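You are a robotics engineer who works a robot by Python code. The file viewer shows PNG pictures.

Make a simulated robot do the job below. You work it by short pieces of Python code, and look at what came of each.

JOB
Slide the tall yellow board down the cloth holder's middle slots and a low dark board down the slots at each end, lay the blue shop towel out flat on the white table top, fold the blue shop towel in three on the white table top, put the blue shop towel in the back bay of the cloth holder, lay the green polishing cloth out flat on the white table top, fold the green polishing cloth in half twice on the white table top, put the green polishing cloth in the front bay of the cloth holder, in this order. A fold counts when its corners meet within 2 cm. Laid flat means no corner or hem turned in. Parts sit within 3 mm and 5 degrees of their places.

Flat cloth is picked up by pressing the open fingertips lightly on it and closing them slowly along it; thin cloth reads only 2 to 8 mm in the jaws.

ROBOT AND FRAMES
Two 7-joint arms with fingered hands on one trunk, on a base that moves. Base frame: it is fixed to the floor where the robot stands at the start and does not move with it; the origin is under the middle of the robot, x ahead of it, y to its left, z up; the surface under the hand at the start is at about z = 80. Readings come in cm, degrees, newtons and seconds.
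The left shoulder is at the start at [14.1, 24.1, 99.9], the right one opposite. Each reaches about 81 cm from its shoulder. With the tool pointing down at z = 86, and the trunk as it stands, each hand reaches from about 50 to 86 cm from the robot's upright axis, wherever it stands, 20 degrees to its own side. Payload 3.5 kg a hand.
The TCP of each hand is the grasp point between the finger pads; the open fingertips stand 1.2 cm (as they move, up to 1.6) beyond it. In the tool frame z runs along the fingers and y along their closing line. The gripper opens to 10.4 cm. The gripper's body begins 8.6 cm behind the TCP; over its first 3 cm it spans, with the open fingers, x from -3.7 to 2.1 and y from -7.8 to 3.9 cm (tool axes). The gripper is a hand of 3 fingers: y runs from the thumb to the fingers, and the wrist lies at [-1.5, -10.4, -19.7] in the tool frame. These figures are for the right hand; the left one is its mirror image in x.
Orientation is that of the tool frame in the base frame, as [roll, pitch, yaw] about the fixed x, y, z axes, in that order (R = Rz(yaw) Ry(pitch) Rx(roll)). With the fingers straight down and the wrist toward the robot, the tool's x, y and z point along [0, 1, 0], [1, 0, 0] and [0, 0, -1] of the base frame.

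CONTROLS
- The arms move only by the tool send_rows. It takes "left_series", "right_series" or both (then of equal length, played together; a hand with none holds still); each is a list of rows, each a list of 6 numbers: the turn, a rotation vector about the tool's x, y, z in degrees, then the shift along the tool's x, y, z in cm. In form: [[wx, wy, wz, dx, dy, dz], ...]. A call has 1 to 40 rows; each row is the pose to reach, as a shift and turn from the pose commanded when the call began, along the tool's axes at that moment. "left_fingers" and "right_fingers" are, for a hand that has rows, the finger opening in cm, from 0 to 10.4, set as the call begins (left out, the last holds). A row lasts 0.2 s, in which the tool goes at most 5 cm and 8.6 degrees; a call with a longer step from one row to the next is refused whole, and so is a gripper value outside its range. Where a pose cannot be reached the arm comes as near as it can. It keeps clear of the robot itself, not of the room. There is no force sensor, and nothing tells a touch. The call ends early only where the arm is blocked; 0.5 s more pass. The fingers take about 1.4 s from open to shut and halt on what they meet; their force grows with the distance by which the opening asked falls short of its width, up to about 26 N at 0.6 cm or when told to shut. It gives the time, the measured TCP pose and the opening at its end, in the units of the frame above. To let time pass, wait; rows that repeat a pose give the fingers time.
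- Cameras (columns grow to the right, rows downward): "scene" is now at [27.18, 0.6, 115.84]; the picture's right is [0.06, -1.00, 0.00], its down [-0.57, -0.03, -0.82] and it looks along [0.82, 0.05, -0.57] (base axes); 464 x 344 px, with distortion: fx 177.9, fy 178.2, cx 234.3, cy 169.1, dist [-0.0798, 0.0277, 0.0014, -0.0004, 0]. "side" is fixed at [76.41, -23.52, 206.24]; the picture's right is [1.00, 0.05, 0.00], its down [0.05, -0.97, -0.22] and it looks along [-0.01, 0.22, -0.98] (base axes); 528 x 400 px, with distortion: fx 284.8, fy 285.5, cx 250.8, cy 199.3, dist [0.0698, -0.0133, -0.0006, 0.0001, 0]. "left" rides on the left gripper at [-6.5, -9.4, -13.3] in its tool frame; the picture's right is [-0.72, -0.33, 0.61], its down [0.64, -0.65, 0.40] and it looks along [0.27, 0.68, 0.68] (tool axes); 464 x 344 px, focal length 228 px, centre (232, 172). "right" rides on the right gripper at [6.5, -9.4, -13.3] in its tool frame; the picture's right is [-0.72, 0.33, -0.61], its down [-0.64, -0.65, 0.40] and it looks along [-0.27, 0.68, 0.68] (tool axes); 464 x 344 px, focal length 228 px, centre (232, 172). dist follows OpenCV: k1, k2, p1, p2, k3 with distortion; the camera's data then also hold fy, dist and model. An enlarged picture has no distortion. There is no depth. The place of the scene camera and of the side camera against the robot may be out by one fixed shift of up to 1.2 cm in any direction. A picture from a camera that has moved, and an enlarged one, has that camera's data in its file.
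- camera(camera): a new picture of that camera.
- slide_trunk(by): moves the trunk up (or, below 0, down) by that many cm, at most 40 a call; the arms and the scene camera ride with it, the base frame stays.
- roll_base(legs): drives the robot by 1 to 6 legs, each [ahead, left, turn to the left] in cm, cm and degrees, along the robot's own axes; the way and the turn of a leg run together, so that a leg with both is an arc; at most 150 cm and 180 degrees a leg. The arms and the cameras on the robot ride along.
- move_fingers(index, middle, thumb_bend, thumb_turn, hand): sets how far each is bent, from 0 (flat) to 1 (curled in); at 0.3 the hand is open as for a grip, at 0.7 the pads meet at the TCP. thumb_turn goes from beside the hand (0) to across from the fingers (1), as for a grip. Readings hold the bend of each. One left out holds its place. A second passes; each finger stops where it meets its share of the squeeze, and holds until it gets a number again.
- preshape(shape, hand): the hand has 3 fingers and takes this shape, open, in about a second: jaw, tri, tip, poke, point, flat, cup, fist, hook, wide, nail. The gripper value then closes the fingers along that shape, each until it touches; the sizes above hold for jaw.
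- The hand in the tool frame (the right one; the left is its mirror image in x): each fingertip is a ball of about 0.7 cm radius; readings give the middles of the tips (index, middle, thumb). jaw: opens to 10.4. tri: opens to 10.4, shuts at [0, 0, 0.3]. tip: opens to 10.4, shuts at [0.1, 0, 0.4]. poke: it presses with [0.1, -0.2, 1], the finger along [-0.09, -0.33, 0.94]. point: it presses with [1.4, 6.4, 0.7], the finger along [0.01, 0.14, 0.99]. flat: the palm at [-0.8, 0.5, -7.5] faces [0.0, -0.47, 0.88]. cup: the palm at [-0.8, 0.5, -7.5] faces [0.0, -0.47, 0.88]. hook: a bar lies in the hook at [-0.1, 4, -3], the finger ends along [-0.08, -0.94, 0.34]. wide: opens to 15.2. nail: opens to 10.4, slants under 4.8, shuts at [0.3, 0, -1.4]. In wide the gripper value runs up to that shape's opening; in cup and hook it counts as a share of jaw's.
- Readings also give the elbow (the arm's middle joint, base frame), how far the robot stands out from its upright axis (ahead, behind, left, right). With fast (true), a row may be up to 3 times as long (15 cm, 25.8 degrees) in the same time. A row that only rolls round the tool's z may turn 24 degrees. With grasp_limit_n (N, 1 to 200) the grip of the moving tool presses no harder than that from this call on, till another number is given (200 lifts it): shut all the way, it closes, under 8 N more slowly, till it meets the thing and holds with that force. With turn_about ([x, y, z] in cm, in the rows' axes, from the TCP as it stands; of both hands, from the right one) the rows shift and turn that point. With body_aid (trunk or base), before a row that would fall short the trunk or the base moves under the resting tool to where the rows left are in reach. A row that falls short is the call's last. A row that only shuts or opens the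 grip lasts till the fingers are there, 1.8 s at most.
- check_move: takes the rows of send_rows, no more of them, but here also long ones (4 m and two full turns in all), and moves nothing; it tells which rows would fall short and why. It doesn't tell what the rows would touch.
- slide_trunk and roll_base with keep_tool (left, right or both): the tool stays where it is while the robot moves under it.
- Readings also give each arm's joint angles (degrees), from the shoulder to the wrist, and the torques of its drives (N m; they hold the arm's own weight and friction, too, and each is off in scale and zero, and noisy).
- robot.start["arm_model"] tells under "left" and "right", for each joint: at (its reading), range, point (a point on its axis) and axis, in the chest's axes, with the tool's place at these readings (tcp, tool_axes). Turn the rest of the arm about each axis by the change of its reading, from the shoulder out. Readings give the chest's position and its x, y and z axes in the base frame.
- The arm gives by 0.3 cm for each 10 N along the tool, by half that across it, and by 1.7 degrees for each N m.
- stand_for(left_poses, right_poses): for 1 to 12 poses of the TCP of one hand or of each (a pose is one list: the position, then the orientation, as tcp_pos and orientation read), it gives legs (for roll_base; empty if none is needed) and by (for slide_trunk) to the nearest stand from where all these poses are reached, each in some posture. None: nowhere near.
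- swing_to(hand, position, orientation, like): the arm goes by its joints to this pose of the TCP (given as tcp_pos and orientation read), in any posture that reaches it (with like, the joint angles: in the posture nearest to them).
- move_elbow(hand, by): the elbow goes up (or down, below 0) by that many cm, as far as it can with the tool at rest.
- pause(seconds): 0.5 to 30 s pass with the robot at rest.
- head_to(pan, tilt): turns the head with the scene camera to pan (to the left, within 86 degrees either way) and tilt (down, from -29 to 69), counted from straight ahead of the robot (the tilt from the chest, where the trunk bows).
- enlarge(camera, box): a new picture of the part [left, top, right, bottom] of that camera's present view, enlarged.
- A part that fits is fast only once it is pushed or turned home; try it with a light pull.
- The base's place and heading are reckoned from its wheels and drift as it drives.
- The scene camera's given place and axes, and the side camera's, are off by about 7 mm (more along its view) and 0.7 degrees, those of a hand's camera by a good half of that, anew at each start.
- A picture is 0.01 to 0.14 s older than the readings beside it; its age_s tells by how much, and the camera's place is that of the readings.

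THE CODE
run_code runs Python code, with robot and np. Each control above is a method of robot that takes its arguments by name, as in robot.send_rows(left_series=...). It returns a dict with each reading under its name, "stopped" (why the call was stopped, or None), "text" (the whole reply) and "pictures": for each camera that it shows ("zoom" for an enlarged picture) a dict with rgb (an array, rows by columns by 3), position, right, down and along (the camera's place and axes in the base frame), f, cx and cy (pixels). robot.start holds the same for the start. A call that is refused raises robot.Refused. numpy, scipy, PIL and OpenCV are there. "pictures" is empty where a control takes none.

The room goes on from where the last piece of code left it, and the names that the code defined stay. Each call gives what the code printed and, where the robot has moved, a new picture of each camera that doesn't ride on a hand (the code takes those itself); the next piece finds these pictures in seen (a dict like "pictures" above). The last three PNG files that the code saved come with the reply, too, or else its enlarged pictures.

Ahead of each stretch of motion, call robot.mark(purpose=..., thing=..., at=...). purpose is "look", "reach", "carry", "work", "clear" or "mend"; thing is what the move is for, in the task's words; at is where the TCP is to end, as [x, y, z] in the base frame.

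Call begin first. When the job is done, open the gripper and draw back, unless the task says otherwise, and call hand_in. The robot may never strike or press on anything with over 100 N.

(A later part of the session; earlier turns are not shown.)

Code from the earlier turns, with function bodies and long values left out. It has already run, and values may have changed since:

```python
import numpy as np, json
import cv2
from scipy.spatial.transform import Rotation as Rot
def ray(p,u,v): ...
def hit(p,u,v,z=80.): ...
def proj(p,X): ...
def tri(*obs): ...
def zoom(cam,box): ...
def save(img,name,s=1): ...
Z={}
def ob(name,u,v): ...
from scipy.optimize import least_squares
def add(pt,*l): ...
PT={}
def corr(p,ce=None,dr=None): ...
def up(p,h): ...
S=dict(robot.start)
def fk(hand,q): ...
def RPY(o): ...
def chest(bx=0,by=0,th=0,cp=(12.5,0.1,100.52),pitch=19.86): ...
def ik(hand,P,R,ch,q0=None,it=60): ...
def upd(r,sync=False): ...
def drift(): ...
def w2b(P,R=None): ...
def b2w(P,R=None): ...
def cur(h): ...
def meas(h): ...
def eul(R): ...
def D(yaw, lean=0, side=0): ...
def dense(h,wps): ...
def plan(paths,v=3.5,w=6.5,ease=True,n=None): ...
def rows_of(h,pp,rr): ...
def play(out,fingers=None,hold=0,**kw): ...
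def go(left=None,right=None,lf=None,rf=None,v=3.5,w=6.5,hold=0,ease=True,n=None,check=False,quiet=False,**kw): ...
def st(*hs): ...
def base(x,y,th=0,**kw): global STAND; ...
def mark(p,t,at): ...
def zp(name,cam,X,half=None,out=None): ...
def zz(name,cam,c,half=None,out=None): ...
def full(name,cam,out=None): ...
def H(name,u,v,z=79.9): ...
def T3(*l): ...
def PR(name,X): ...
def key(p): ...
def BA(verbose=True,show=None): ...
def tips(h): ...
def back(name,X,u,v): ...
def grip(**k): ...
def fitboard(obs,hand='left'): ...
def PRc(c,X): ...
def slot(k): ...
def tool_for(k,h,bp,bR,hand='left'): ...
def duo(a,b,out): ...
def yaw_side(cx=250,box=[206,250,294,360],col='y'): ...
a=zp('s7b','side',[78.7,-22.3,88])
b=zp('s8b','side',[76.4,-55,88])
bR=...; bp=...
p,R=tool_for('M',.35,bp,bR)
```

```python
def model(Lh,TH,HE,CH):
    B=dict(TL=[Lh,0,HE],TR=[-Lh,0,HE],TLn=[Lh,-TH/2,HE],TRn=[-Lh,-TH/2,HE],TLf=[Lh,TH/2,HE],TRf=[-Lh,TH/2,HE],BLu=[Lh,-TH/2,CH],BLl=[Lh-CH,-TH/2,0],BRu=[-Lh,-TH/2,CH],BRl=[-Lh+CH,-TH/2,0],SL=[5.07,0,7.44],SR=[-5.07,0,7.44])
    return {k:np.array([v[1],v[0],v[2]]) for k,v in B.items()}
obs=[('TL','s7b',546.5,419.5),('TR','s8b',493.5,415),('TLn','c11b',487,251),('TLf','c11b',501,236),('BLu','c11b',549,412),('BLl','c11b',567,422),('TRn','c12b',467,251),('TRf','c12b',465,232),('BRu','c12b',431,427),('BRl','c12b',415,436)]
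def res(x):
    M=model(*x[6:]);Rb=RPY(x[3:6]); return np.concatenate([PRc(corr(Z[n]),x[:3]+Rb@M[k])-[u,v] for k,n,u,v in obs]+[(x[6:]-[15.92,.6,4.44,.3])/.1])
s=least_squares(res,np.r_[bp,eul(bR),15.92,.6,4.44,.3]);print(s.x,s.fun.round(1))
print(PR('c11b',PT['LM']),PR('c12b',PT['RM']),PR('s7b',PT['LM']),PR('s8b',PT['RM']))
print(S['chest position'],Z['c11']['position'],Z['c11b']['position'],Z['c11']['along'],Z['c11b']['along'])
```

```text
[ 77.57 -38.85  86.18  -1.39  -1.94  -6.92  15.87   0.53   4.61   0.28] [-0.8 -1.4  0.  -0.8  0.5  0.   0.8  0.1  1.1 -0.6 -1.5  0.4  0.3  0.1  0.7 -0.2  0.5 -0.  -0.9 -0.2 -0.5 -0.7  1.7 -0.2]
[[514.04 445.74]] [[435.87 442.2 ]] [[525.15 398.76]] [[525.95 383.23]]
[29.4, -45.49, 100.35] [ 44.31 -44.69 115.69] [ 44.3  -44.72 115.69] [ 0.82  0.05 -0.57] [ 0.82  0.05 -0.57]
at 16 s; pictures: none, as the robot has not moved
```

```python
Lh=15.87;BM=model(15.87,.53,4.6,.28)
bp=s.x[:3];bR=RPY([s.x[3],-1.2,s.x[5]])
p,R=tool_for('M',.45,bp,bR); print(p,eul(R))
go(left=[(p,R)],n=5)
zp('c11c','scene',[78.7,-22.3,88],out='a.png'); zp('c12c','scene',[76.4,-55,88],out='b.png')
a=zp('s7c','side',[78.7,-22.3,88]); b=zp('s8c','side',[76.4,-55,88]);duo(a,b,'c.png')
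```

```text
[ 77.63 -38.71  91.91] [179.    -0.4   85.66]
left t 17.0 [ 77.58 -38.71  91.99] [179.    -0.1   85.55] err [-0.05  0.    0.08] [-0.3   0.02 -0.12] w 0.0 q [120  27 -79 104  66 -90  70] elb [ 59. -10. 105.]
at 17 s; pictures: scene, side, a.png, b.png, c.png
```

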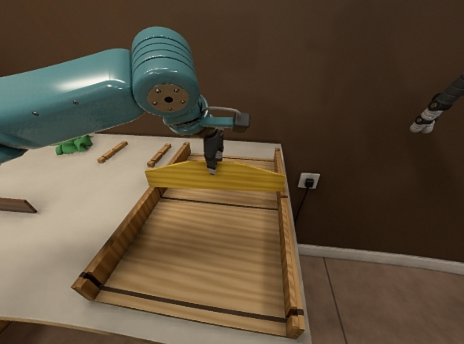

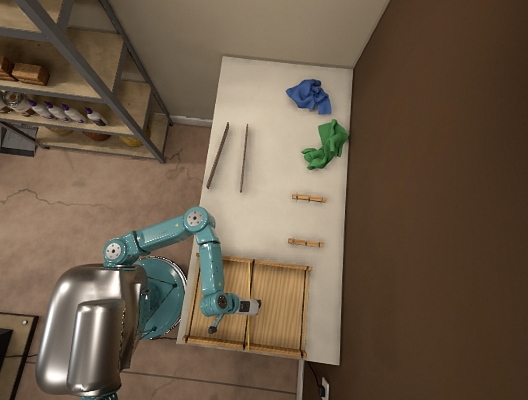

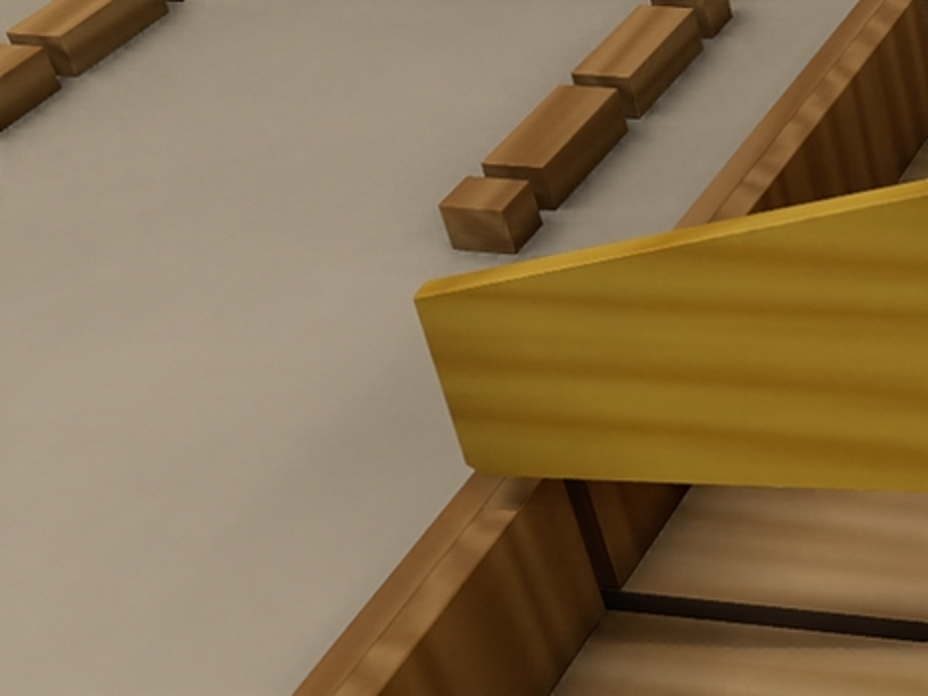

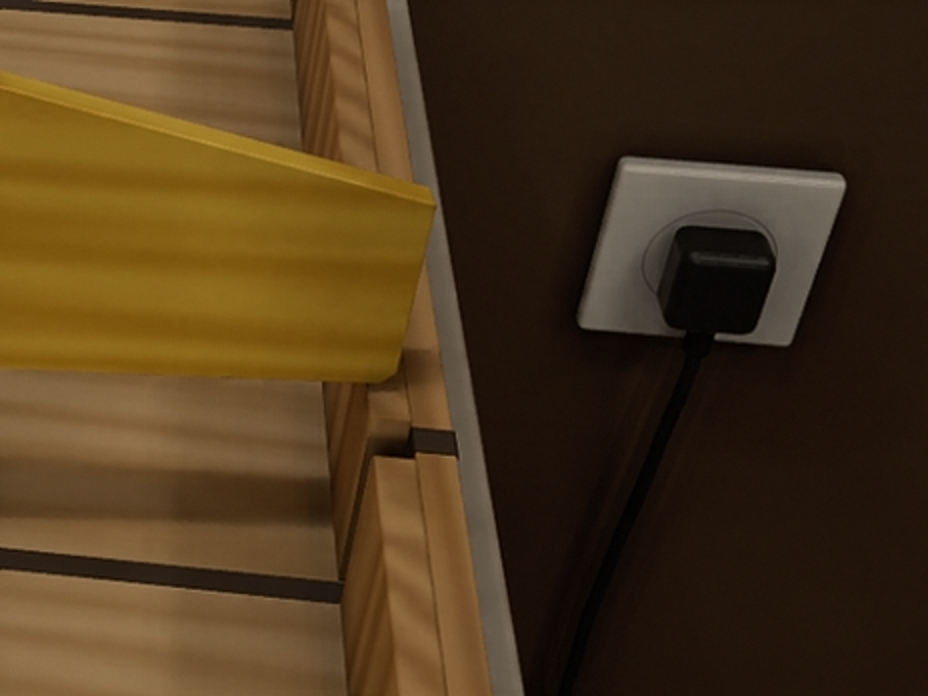

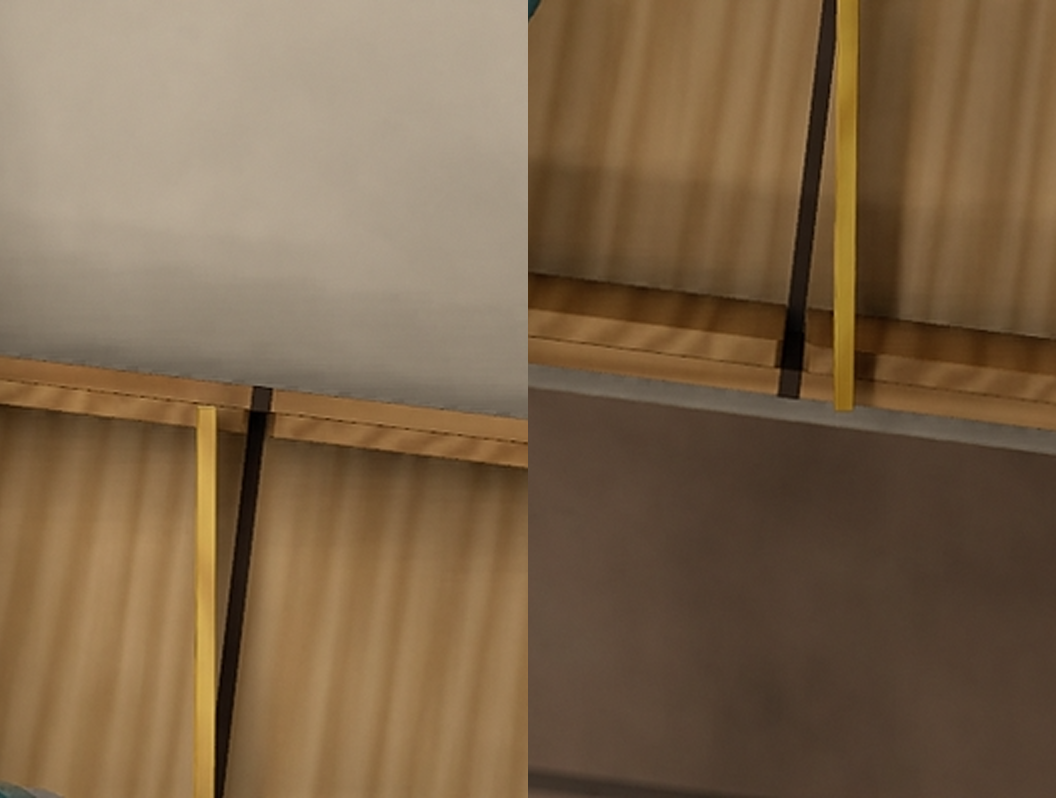

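```python
bp,bR=fitboard([('TL','s7c',206.5+264,407),('TR','s8c',844-264,410),('TLn','c11c',414,298),('TLf','c11c',425,283),('BLu','c11c',466,463),('BLl','c11c',483,474),('TRn','c12c',435,206),('TRf','c12c',430,189),('BRu','c12c',397,373),('BRl','c12c',382,382)])
print(S['left_fingertips'],S['left_bend'])
zp('g1','left',meas('left')[0],half=50,out='a.png');zp('g2','scene',meas('left')[0],out='b.png');zp('g3','right',meas('left')[0],out='c.png')
```

```text
board [ 77.5  -38.52  86.05   1.51  -0.66   2.27] res [-1.6  1.8 -1.5  0.4 -2.3 -1.6 -1.2 -2.7  3.3  2.2  3.3  1.9  2.  -1.5  1.1 -1.8 -3.   1.  -4.5  1.8 -0.1]
bottom ends [ 76.87 -22.67  86.47] [ 78.13 -54.37  85.63]
[[-0.55, 0.84, 0.43], [1.31, 0.69, 0.44], [0.1, -0.73, 0.29]] [0.69, 0.7, 0.7, 1.0]
at 17 s; pictures: a.png, b.png, c.png
```

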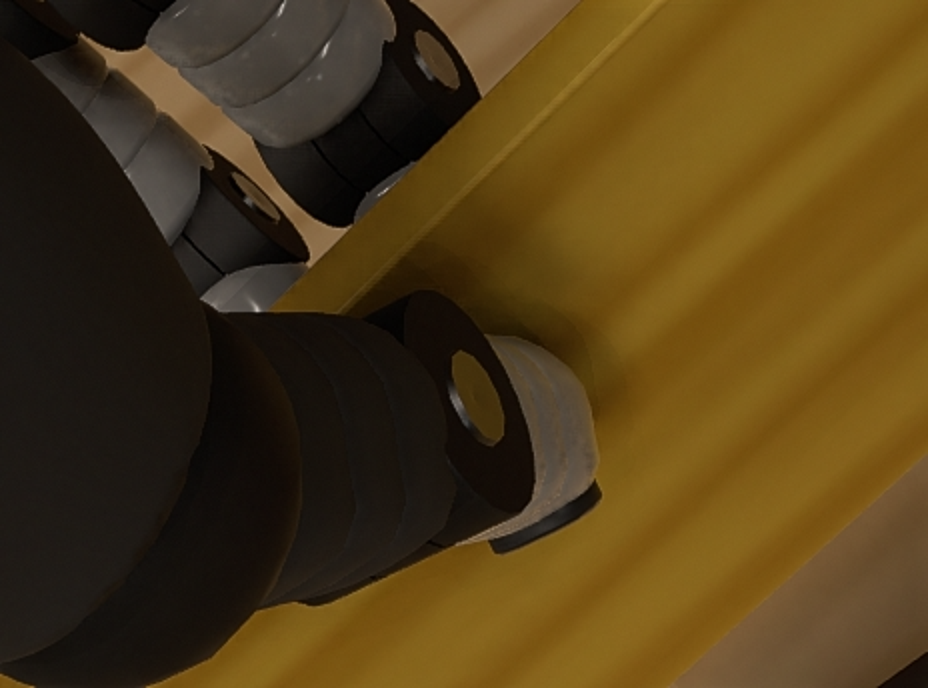

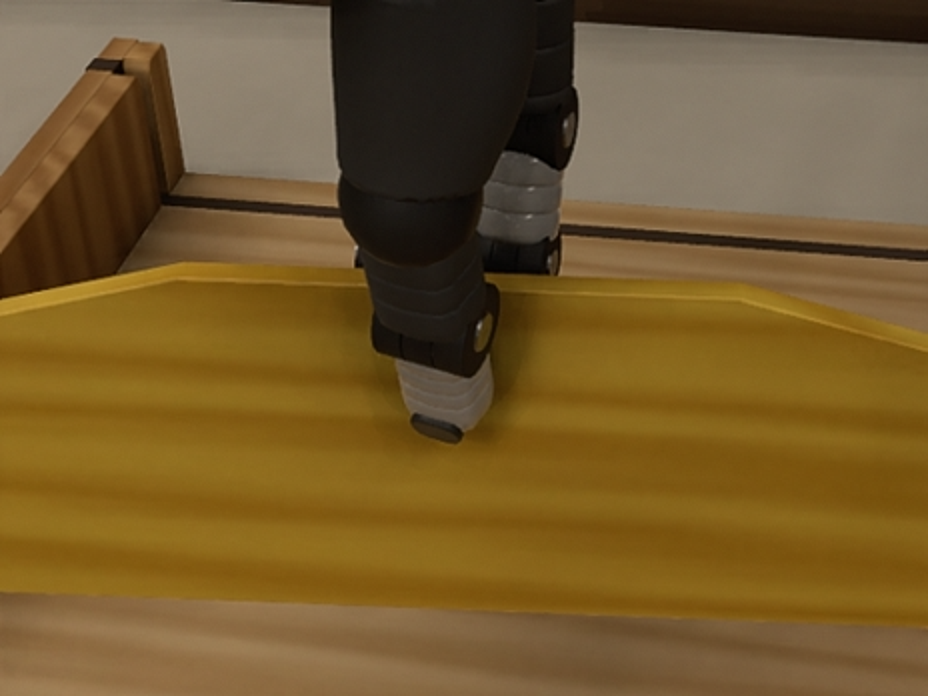

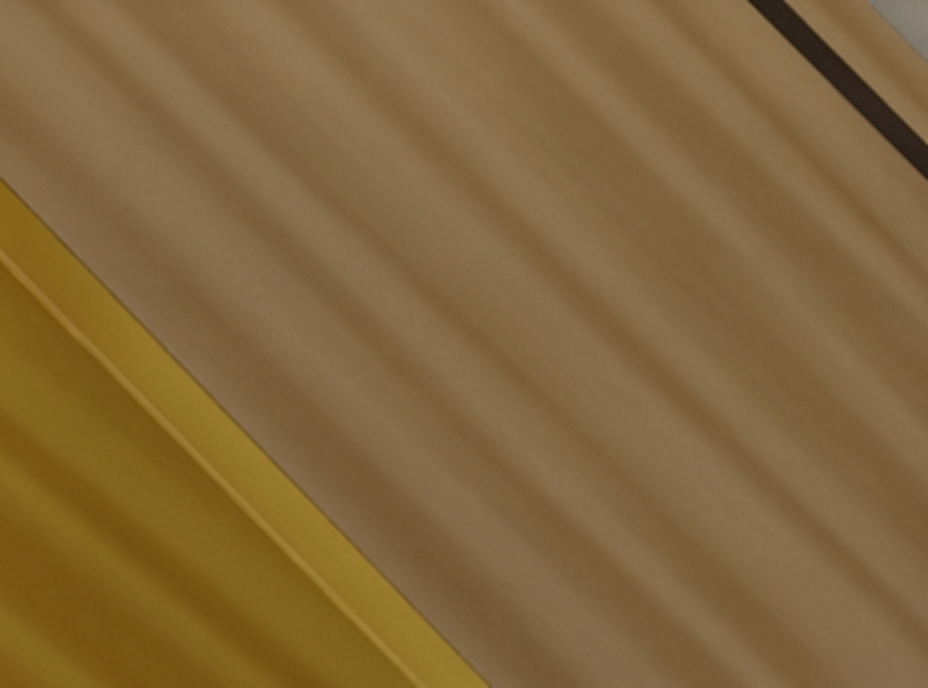

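```python
print(yaw_side())
for s_ in(.57,.63):
    r=upd(robot.pause(seconds=s_)); print(r['t'],yaw_side(),S['left_fingertips'],S['left_bend'],S['left_orientation'])
```

```text
(np.float64(-0.4092829490080293), 1184)
17.6 (np.float64(-0.9615216295751339), 1197) [[-0.59, 0.71, 0.4], [1.25, 0.66, 0.41], [0.1, -0.73, 0.29]] [0.69, 0.7, 0.7, 1.0] [179.0, -0.1, 85.6]
18.2 (np.float64(-4.2236228253596595), 1300) [[-0.59, 0.71, 0.4], [1.25, 0.66, 0.41], [0.1, -0.73, 0.29]] [0.7, 0.7, 0.7, 1.0] [179.0, -0.1, 85.6]
at 18 s; pictures: scene, side, 132_zoom.png, 134_zoom.png, 136_zoom.png
```

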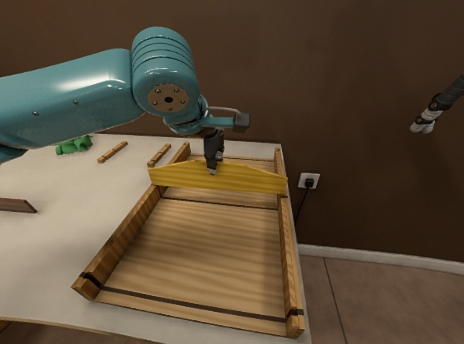

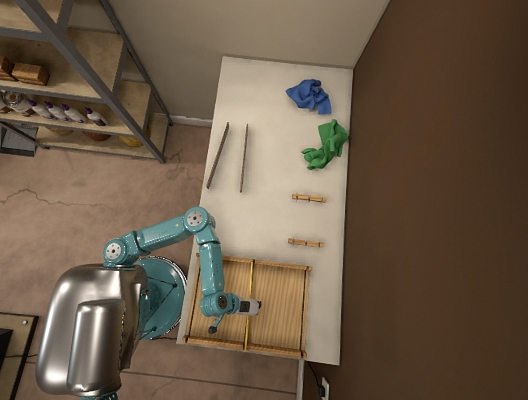

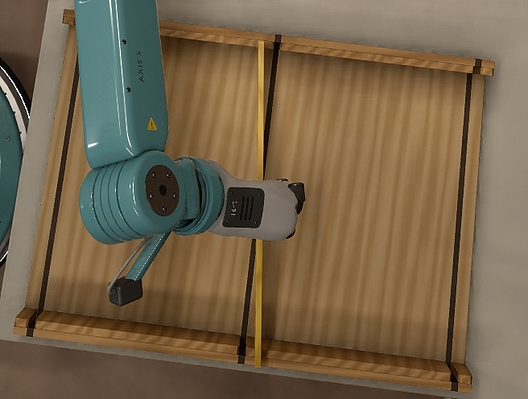

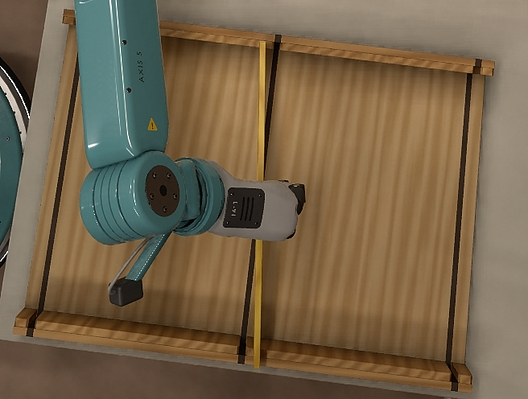

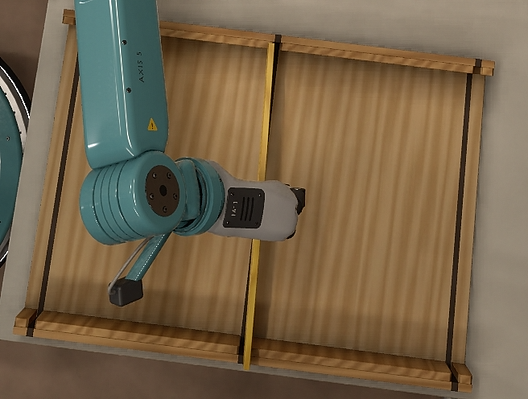

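```python
mark('work','tall yellow board',meas('left')[0])
r=upd(robot.move_fingers(hand='left',index=0.70,middle=0.70,thumb_bend=0.71)); print(r['t'],yaw_side(),S['left_fingertips'],S['left_bend'],S['left_gripper_width'])
for s_ in(.62,.62):
    r=upd(robot.pause(seconds=s_)); print(r['t'],yaw_side(),S['left_fingertips'],S['left_bend'],S['left_orientation'])
zp('c11c','scene',[78.7,-22.3,88],out='a.png'); zp('c12c','scene',[76.4,-55,88],out='b.png')
a=zp('s7c','side',[78.7,-22.3,88]); b=zp('s8c','side',[76.4,-55,88]);duo(a,b,'c.png')
```

```text
19.5 (np.float64(-0.1048973363178246), 1292) [[-0.76, 0.96, 0.33], [1.33, 0.77, 0.45], [0.02, -0.89, 0.41]] [0.68, 0.69, 0.7, 1.0] 0.47
20.1 (np.float64(1.6292334147243817), 1165) [[-0.59, 0.92, 0.39], [1.02, 0.76, 0.38], [-0.04, -0.87, 0.39]] [0.68, 0.7, 0.69, 1.0] [179.0, -0.1, 85.6]
20.7 (np.float64(-9.020060961762807), 1617) [[-0.57, 0.94, 0.5], [1.05, 1.04, 0.53], [0.05, -0.6, 0.28]] [0.67, 0.67, 0.7, 1.0] [179.0, -0.1, 85.6]
at 21 s; pictures: scene, side, a.png, b.png, c.png
```

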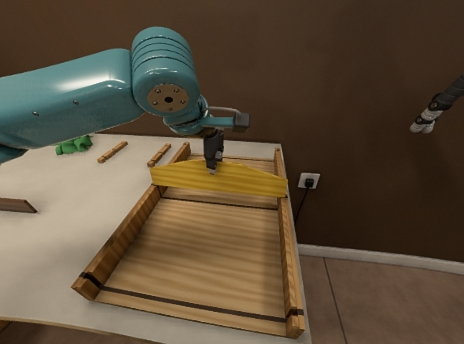

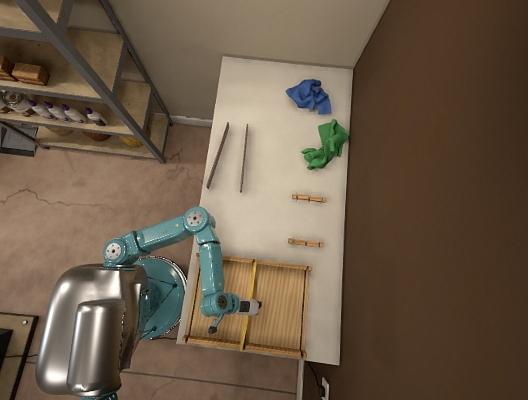

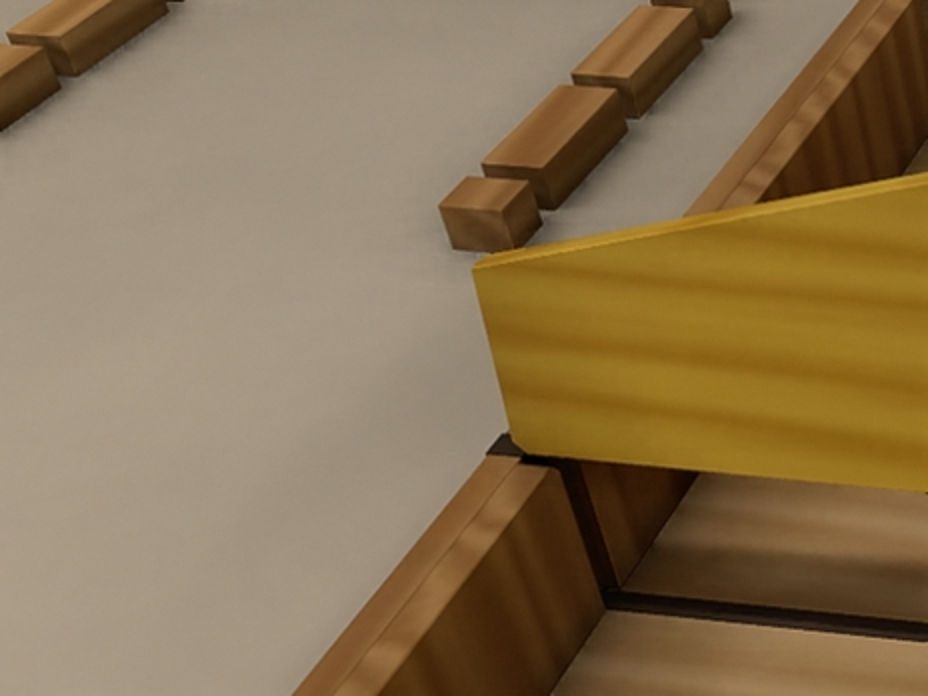

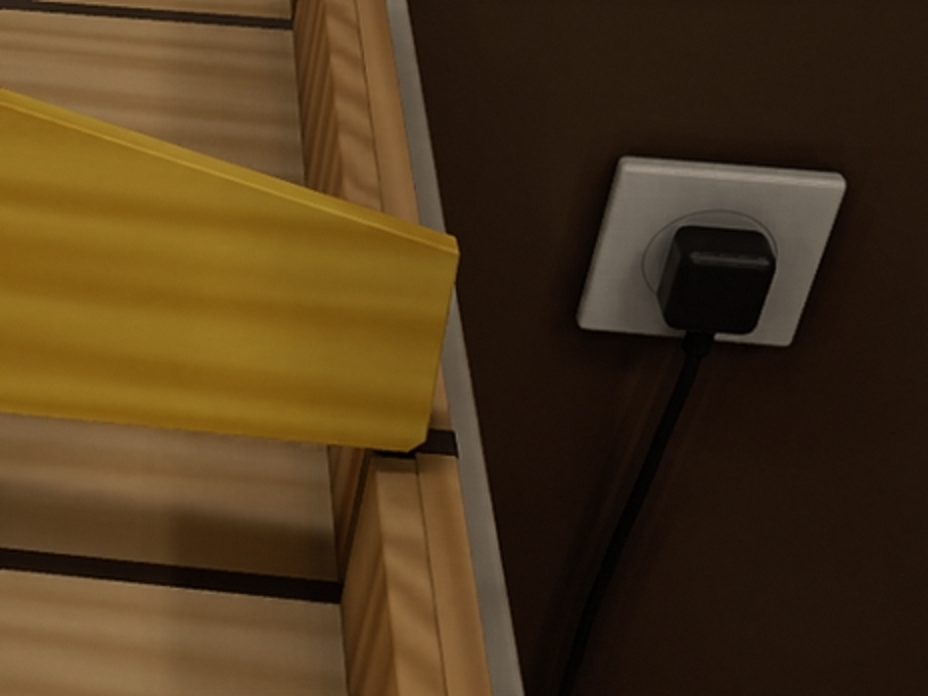

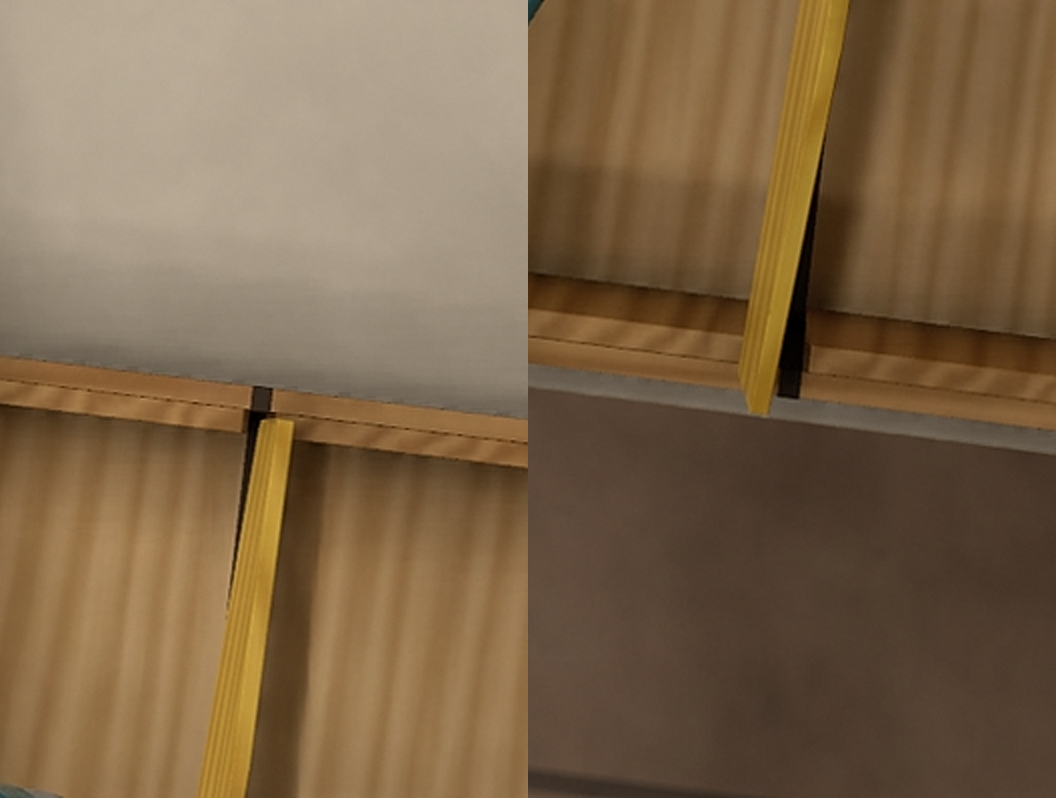

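```python
def nudge(dp=(0,0,0),rot=(0,0,0),about=None,n=4,h='left',**k):
    p,R=cur(h); dR=Rot.from_rotvec(np.array(rot,float),degrees=True).as_matrix(); a=p if about is None else np.array(about)
    return go(**{h:[(a+dR@(p-a)+dp,dR@R)]},n=n,**k)
def endpics(tag,k='M',z=88):
    l=np.r_[PT['L'+k][:2],z]; r=np.r_[PT['R'+k][:2],z]
    zp('cL'+tag,'scene',l,out='a.png'); zp('cR'+tag,'scene',r,out='b.png')
    duo(zp('sL'+tag,'side',l),zp('sR'+tag,'side',r),'c.png')
mark('work','tall yellow board',[77.6,-38.7,91.6])
nudge((0,0,-.28),(1.5,0,-2.3),about=[77.6,-38.7,86.05],n=6)
print(yaw_side())
endpics('1')
```

```text
left t 22.4 [ 77.7  -39.04  91.87] [179.2   -1.5   83.55] err [ 0.07 -0.17  0.24] [-0.39  0.1   0.19] w 0.34 q [119  26 -80 103  66 -90  68] elb [ 59. -10. 105.]
(np.float64(10.057573728862959), 2140)
at 22 s; pictures: scene, side, a.png, b.png, c.png
```

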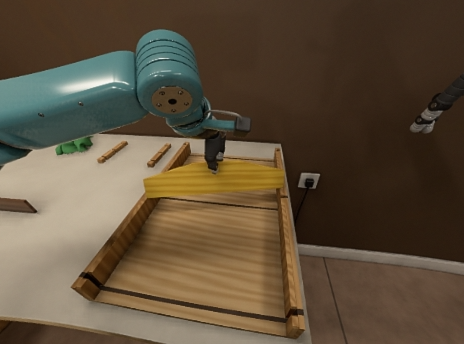

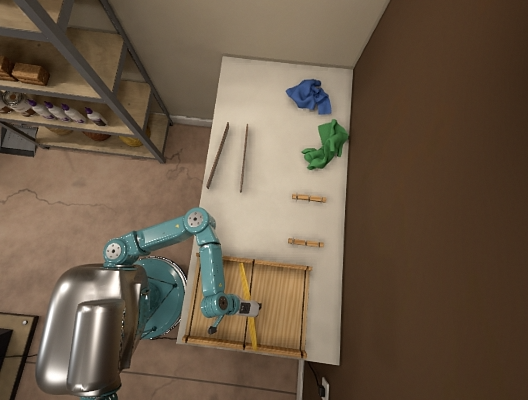

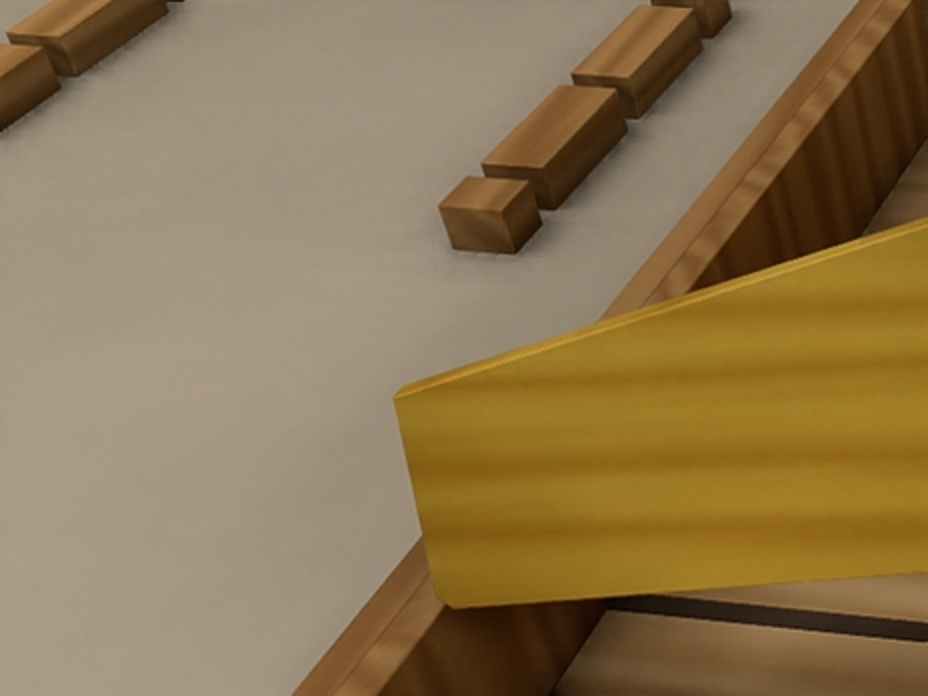

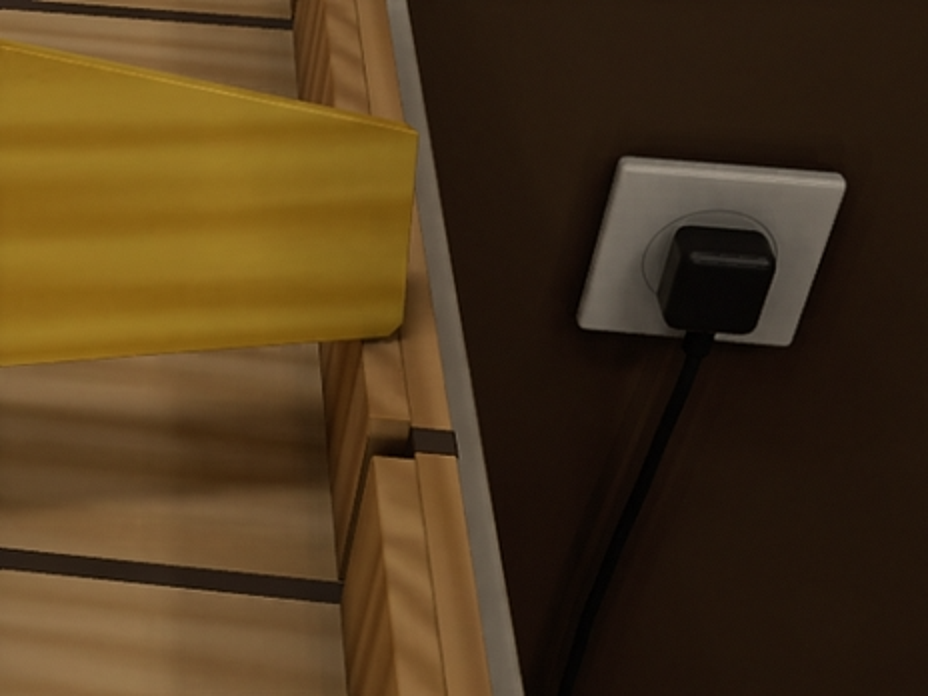

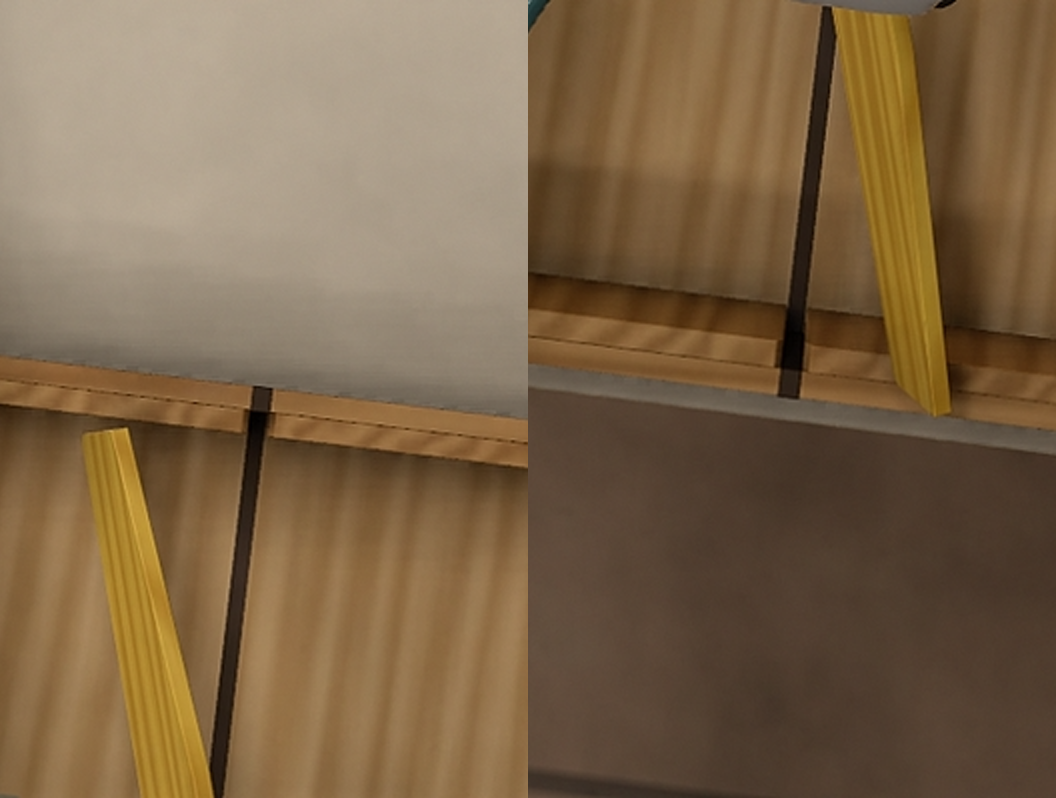

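```python
def fitboard(obs,hand='left'):
    p,R=meas(hand)
    cams={n:corr(Z[n]) for _,n,_,_ in obs}
    def res(x):
        Rb=RPY(x[3:]); return np.concatenate([(PRc(cams[n],x[:3]+Rb@BM[k])-[u,v])/(1 if Z[n]['cam']!='left' else 3) for k,n,u,v in obs]+[[x[4]/10]])
    s=least_squares(res,np.r_[p-[0,0,5],0,0,-4]); 
    print('board',s.x,'res',s.fun.round(1)); Rb=RPY(s.x[3:])
    print('bottom ends',s.x[:3]+Rb@[0,Lh,0],s.x[:3]+Rb@[0,-Lh,0])
    return s.x[:3],Rb
bp,bR=fitboard([('TL','sL1',120+264,429),('TR','sR1',941-264,414),('TLn','cL1',393,399),('BLu','cL1',437,597),('BLl','cL1',455,608),('TRn','cR1',418,133),('BRu','cR1',403,326),('BRl','cR1',392,335)])
print(S['left_fingertips'],S['left_bend'])
full('g1','left',out='a.png');zp('g2','scene',meas('left')[0],out='b.png');full('g3','right',out='c.png')
```

```text
board [ 76.43 -39.29  85.84   1.82  14.05  12.91] res [ 1.4  3.8 -4.6  3.3  0.8 -5.7  0.6  3.2  0.8  3.9  1.9 -2.5 -3.1 -1.8 -6.1  2.3  1.4]
bottom ends [ 73.01 -23.8   86.33] [ 79.86 -54.77  85.35]
[[-0.6, 1.24, 0.52], [1.03, 0.83, 0.38], [-0.08, -0.4, 0.02]] [0.64, 0.68, 0.68, 1.0]
at 22 s; pictures: a.png, b.png, c.png
```

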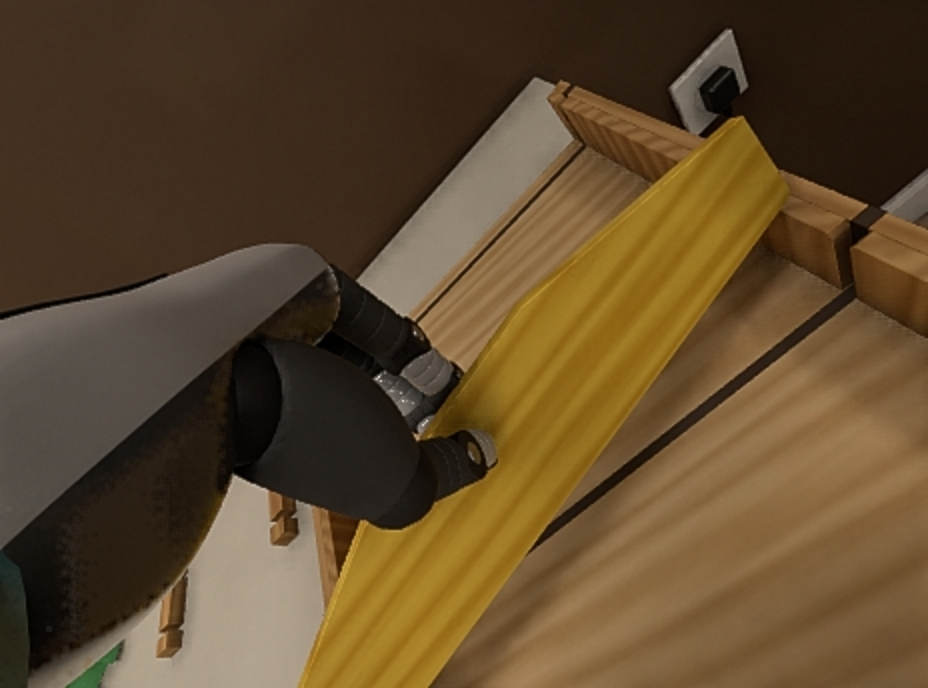

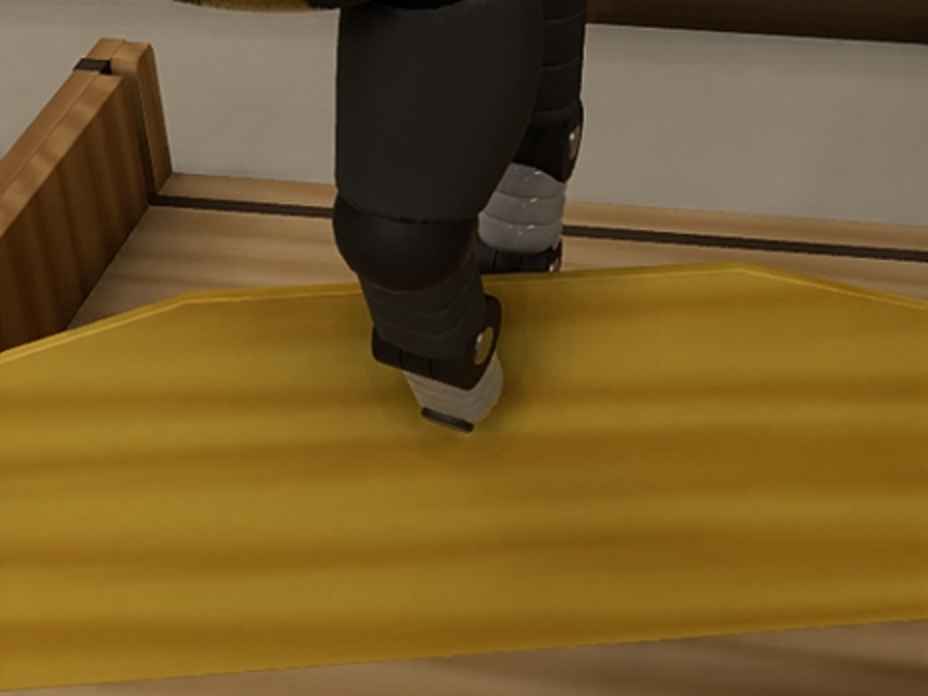

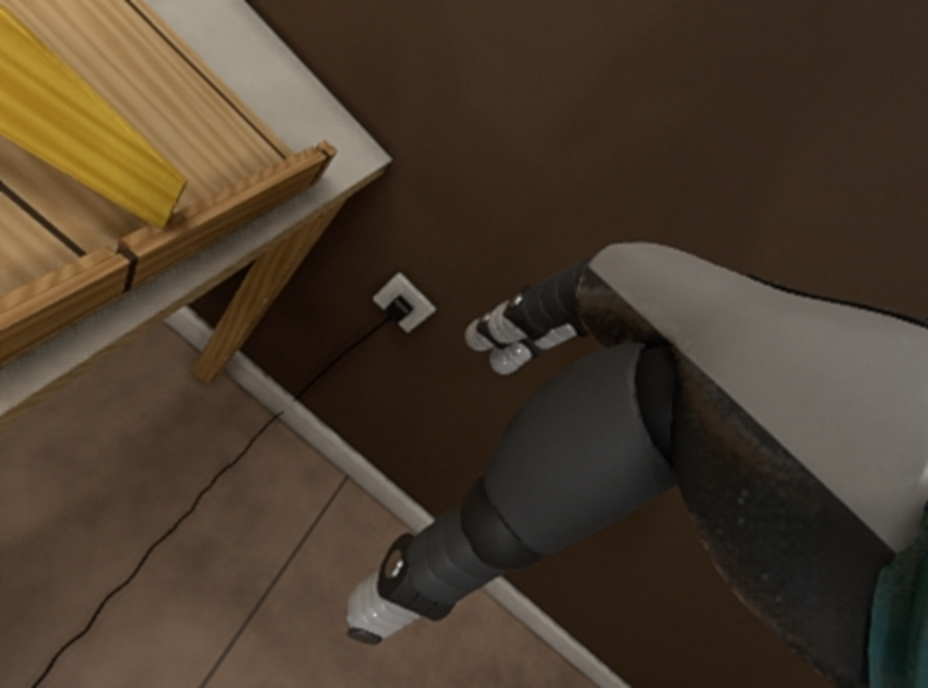

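```python
mark('mend','tall yellow board',[77.6,-38.9,92.3])
nudge((0,0.1,.6),(0,0,0),n=5,lf=0.0,hold=2)
print(yaw_side(),S['left_fingertips'],S['left_bend'])
for s_ in(.625,.625):
    r=upd(robot.pause(seconds=s_)); print(r['t'],yaw_side(),S['left_fingertips'],S['left_bend'],S['left_orientation'])
endpics('1')
```

```text
left t 24.0 [ 77.79 -38.82  92.23] [179.3   -1.6   83.45] err [ 0.17 -0.05 -0.  ] [-0.28  0.19  0.09] w 0.05 q [120  26 -79 103  66 -90  67] elb [ 59. -10. 105.]
(np.float64(6.704313197787803), 1890) [[-0.41, 1.02, 0.41], [1.14, 0.6, 0.37], [-0.21, -0.61, 0.2]] [0.67, 0.7, 0.69, 1.0]
24.6 (np.float64(5.899056178107433), 1917) [[-0.43, 0.96, 0.47], [0.99, 0.69, 0.44], [-0.15, -0.6, 0.1]] [0.67, 0.7, 0.69, 1.0] [179.3, -1.6, 83.5]
25.2 (np.float64(4.746780583406156), 1921) [[-0.43, 0.96, 0.47], [0.99, 0.69, 0.44], [-0.18, -0.51, 0.11]] [0.67, 0.7, 0.69, 1.0] [179.3, -1.6, 83.5]
at 25 s; pictures: scene, side, a.png, b.png, c.png
```

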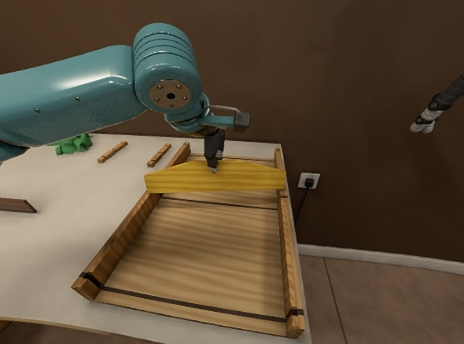

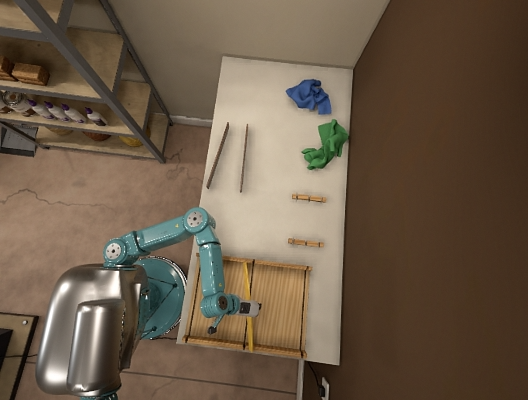

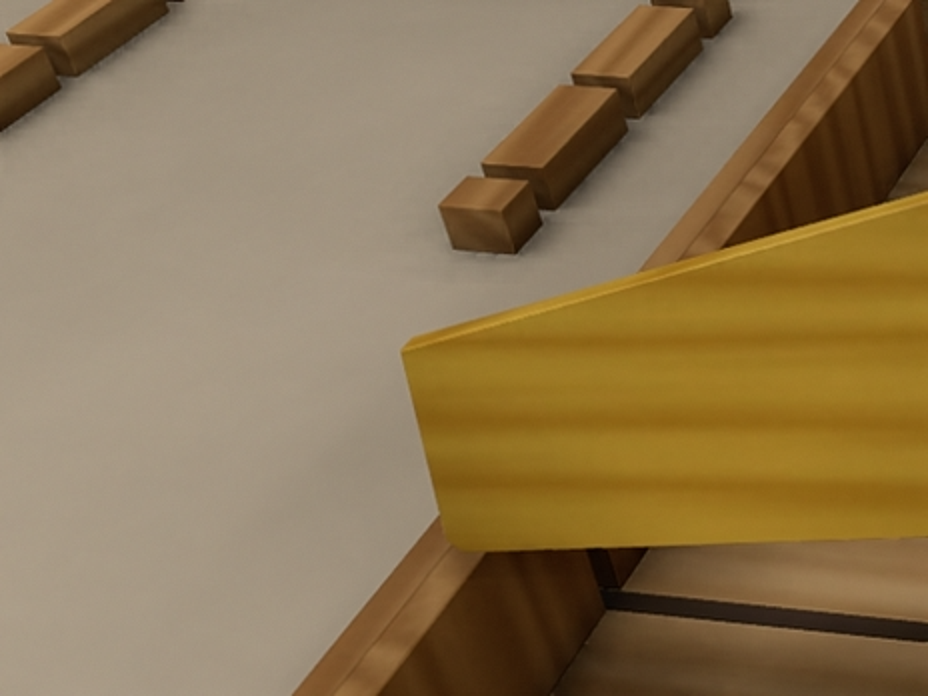

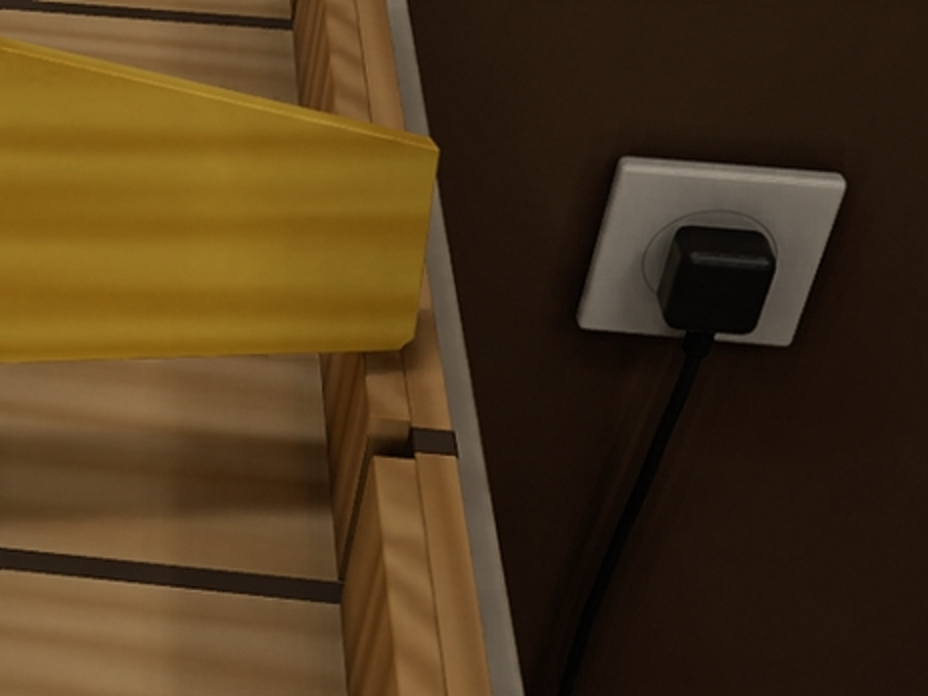

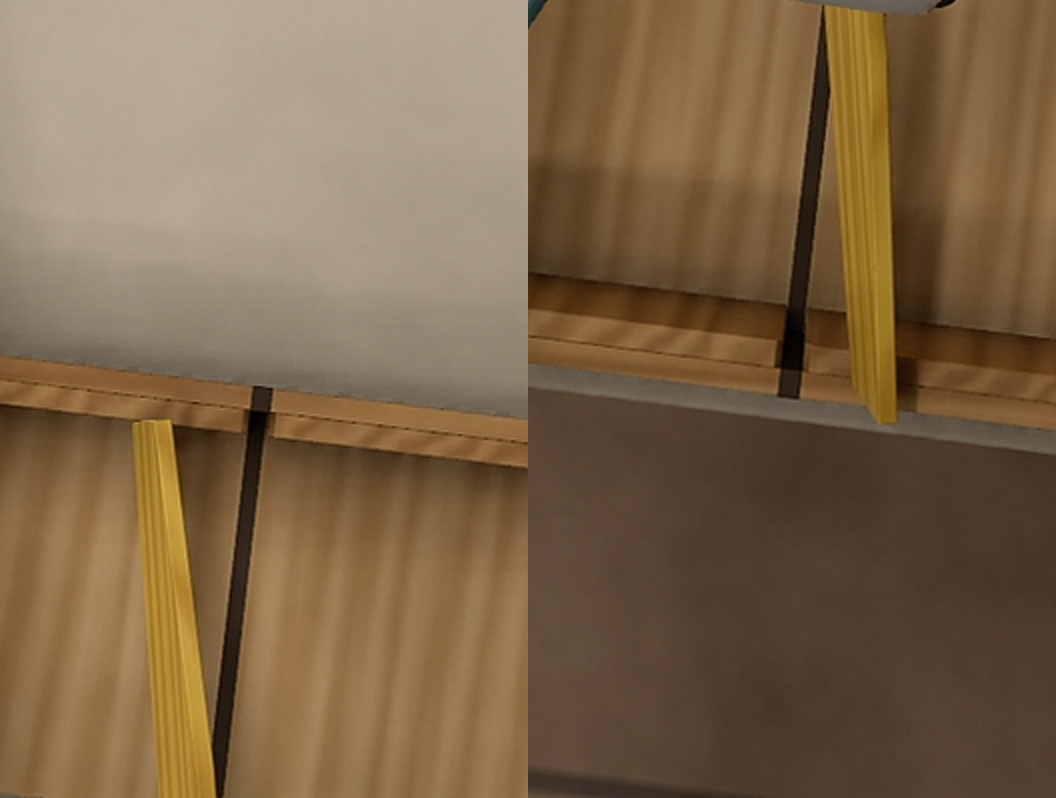

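```python
bp,bR=fitboard([('TL','sL1',163+264,420),('TR','sR1',887-264,424),('TLn','cL1',401,352),('BLu','cL1',446,540),('BLl','cL1',464,551),('TRn','cR1',439,152),('BRu','cR1',414,340),('BRl','cR1',402,349)])
for s_ in(.625,.625,.625):
    r=upd(robot.pause(seconds=s_)); print(r['t'],yaw_side(),S['left_fingertips'],S['left_bend'],S['left_orientation'])
endpics('2')
```

```text
board [ 76.64 -39.01  86.19   0.63   9.32   7.38] res [-2.9  0.2 -2.  -0.7 -1.2 -4.4  3.   1.5  2.5  2.   1.9 -4.  -1.2  0.  -4.6  3.3  0.9]
bottom ends [ 74.63 -23.27  86.36] [ 78.65 -54.76  86.02]
25.8 (np.float64(4.733746032629313), 1956) [[-0.43, 0.96, 0.47], [0.99, 0.69, 0.44], [-0.18, -0.51, 0.11]] [0.67, 0.7, 0.69, 1.0] [179.3, -1.6, 83.5]
26.4 (np.float64(4.731650830634733), 1921) [[-0.43, 0.96, 0.47], [0.99, 0.69, 0.44], [-0.18, -0.51, 0.11]] [0.67, 0.7, 0.69, 1.0] [179.3, -1.6, 83.5]
27.0 (np.float64(0.00031193805727811595), 2315) [[-0.69, 1.0, 0.56], [1.15, 0.86, 0.5], [-0.18, -0.51, 0.11]] [0.66, 0.69, 0.69, 1.0] [179.3, -1.6, 83.5]
at 27 s; pictures: scene, side, a.png, b.png, c.png
```

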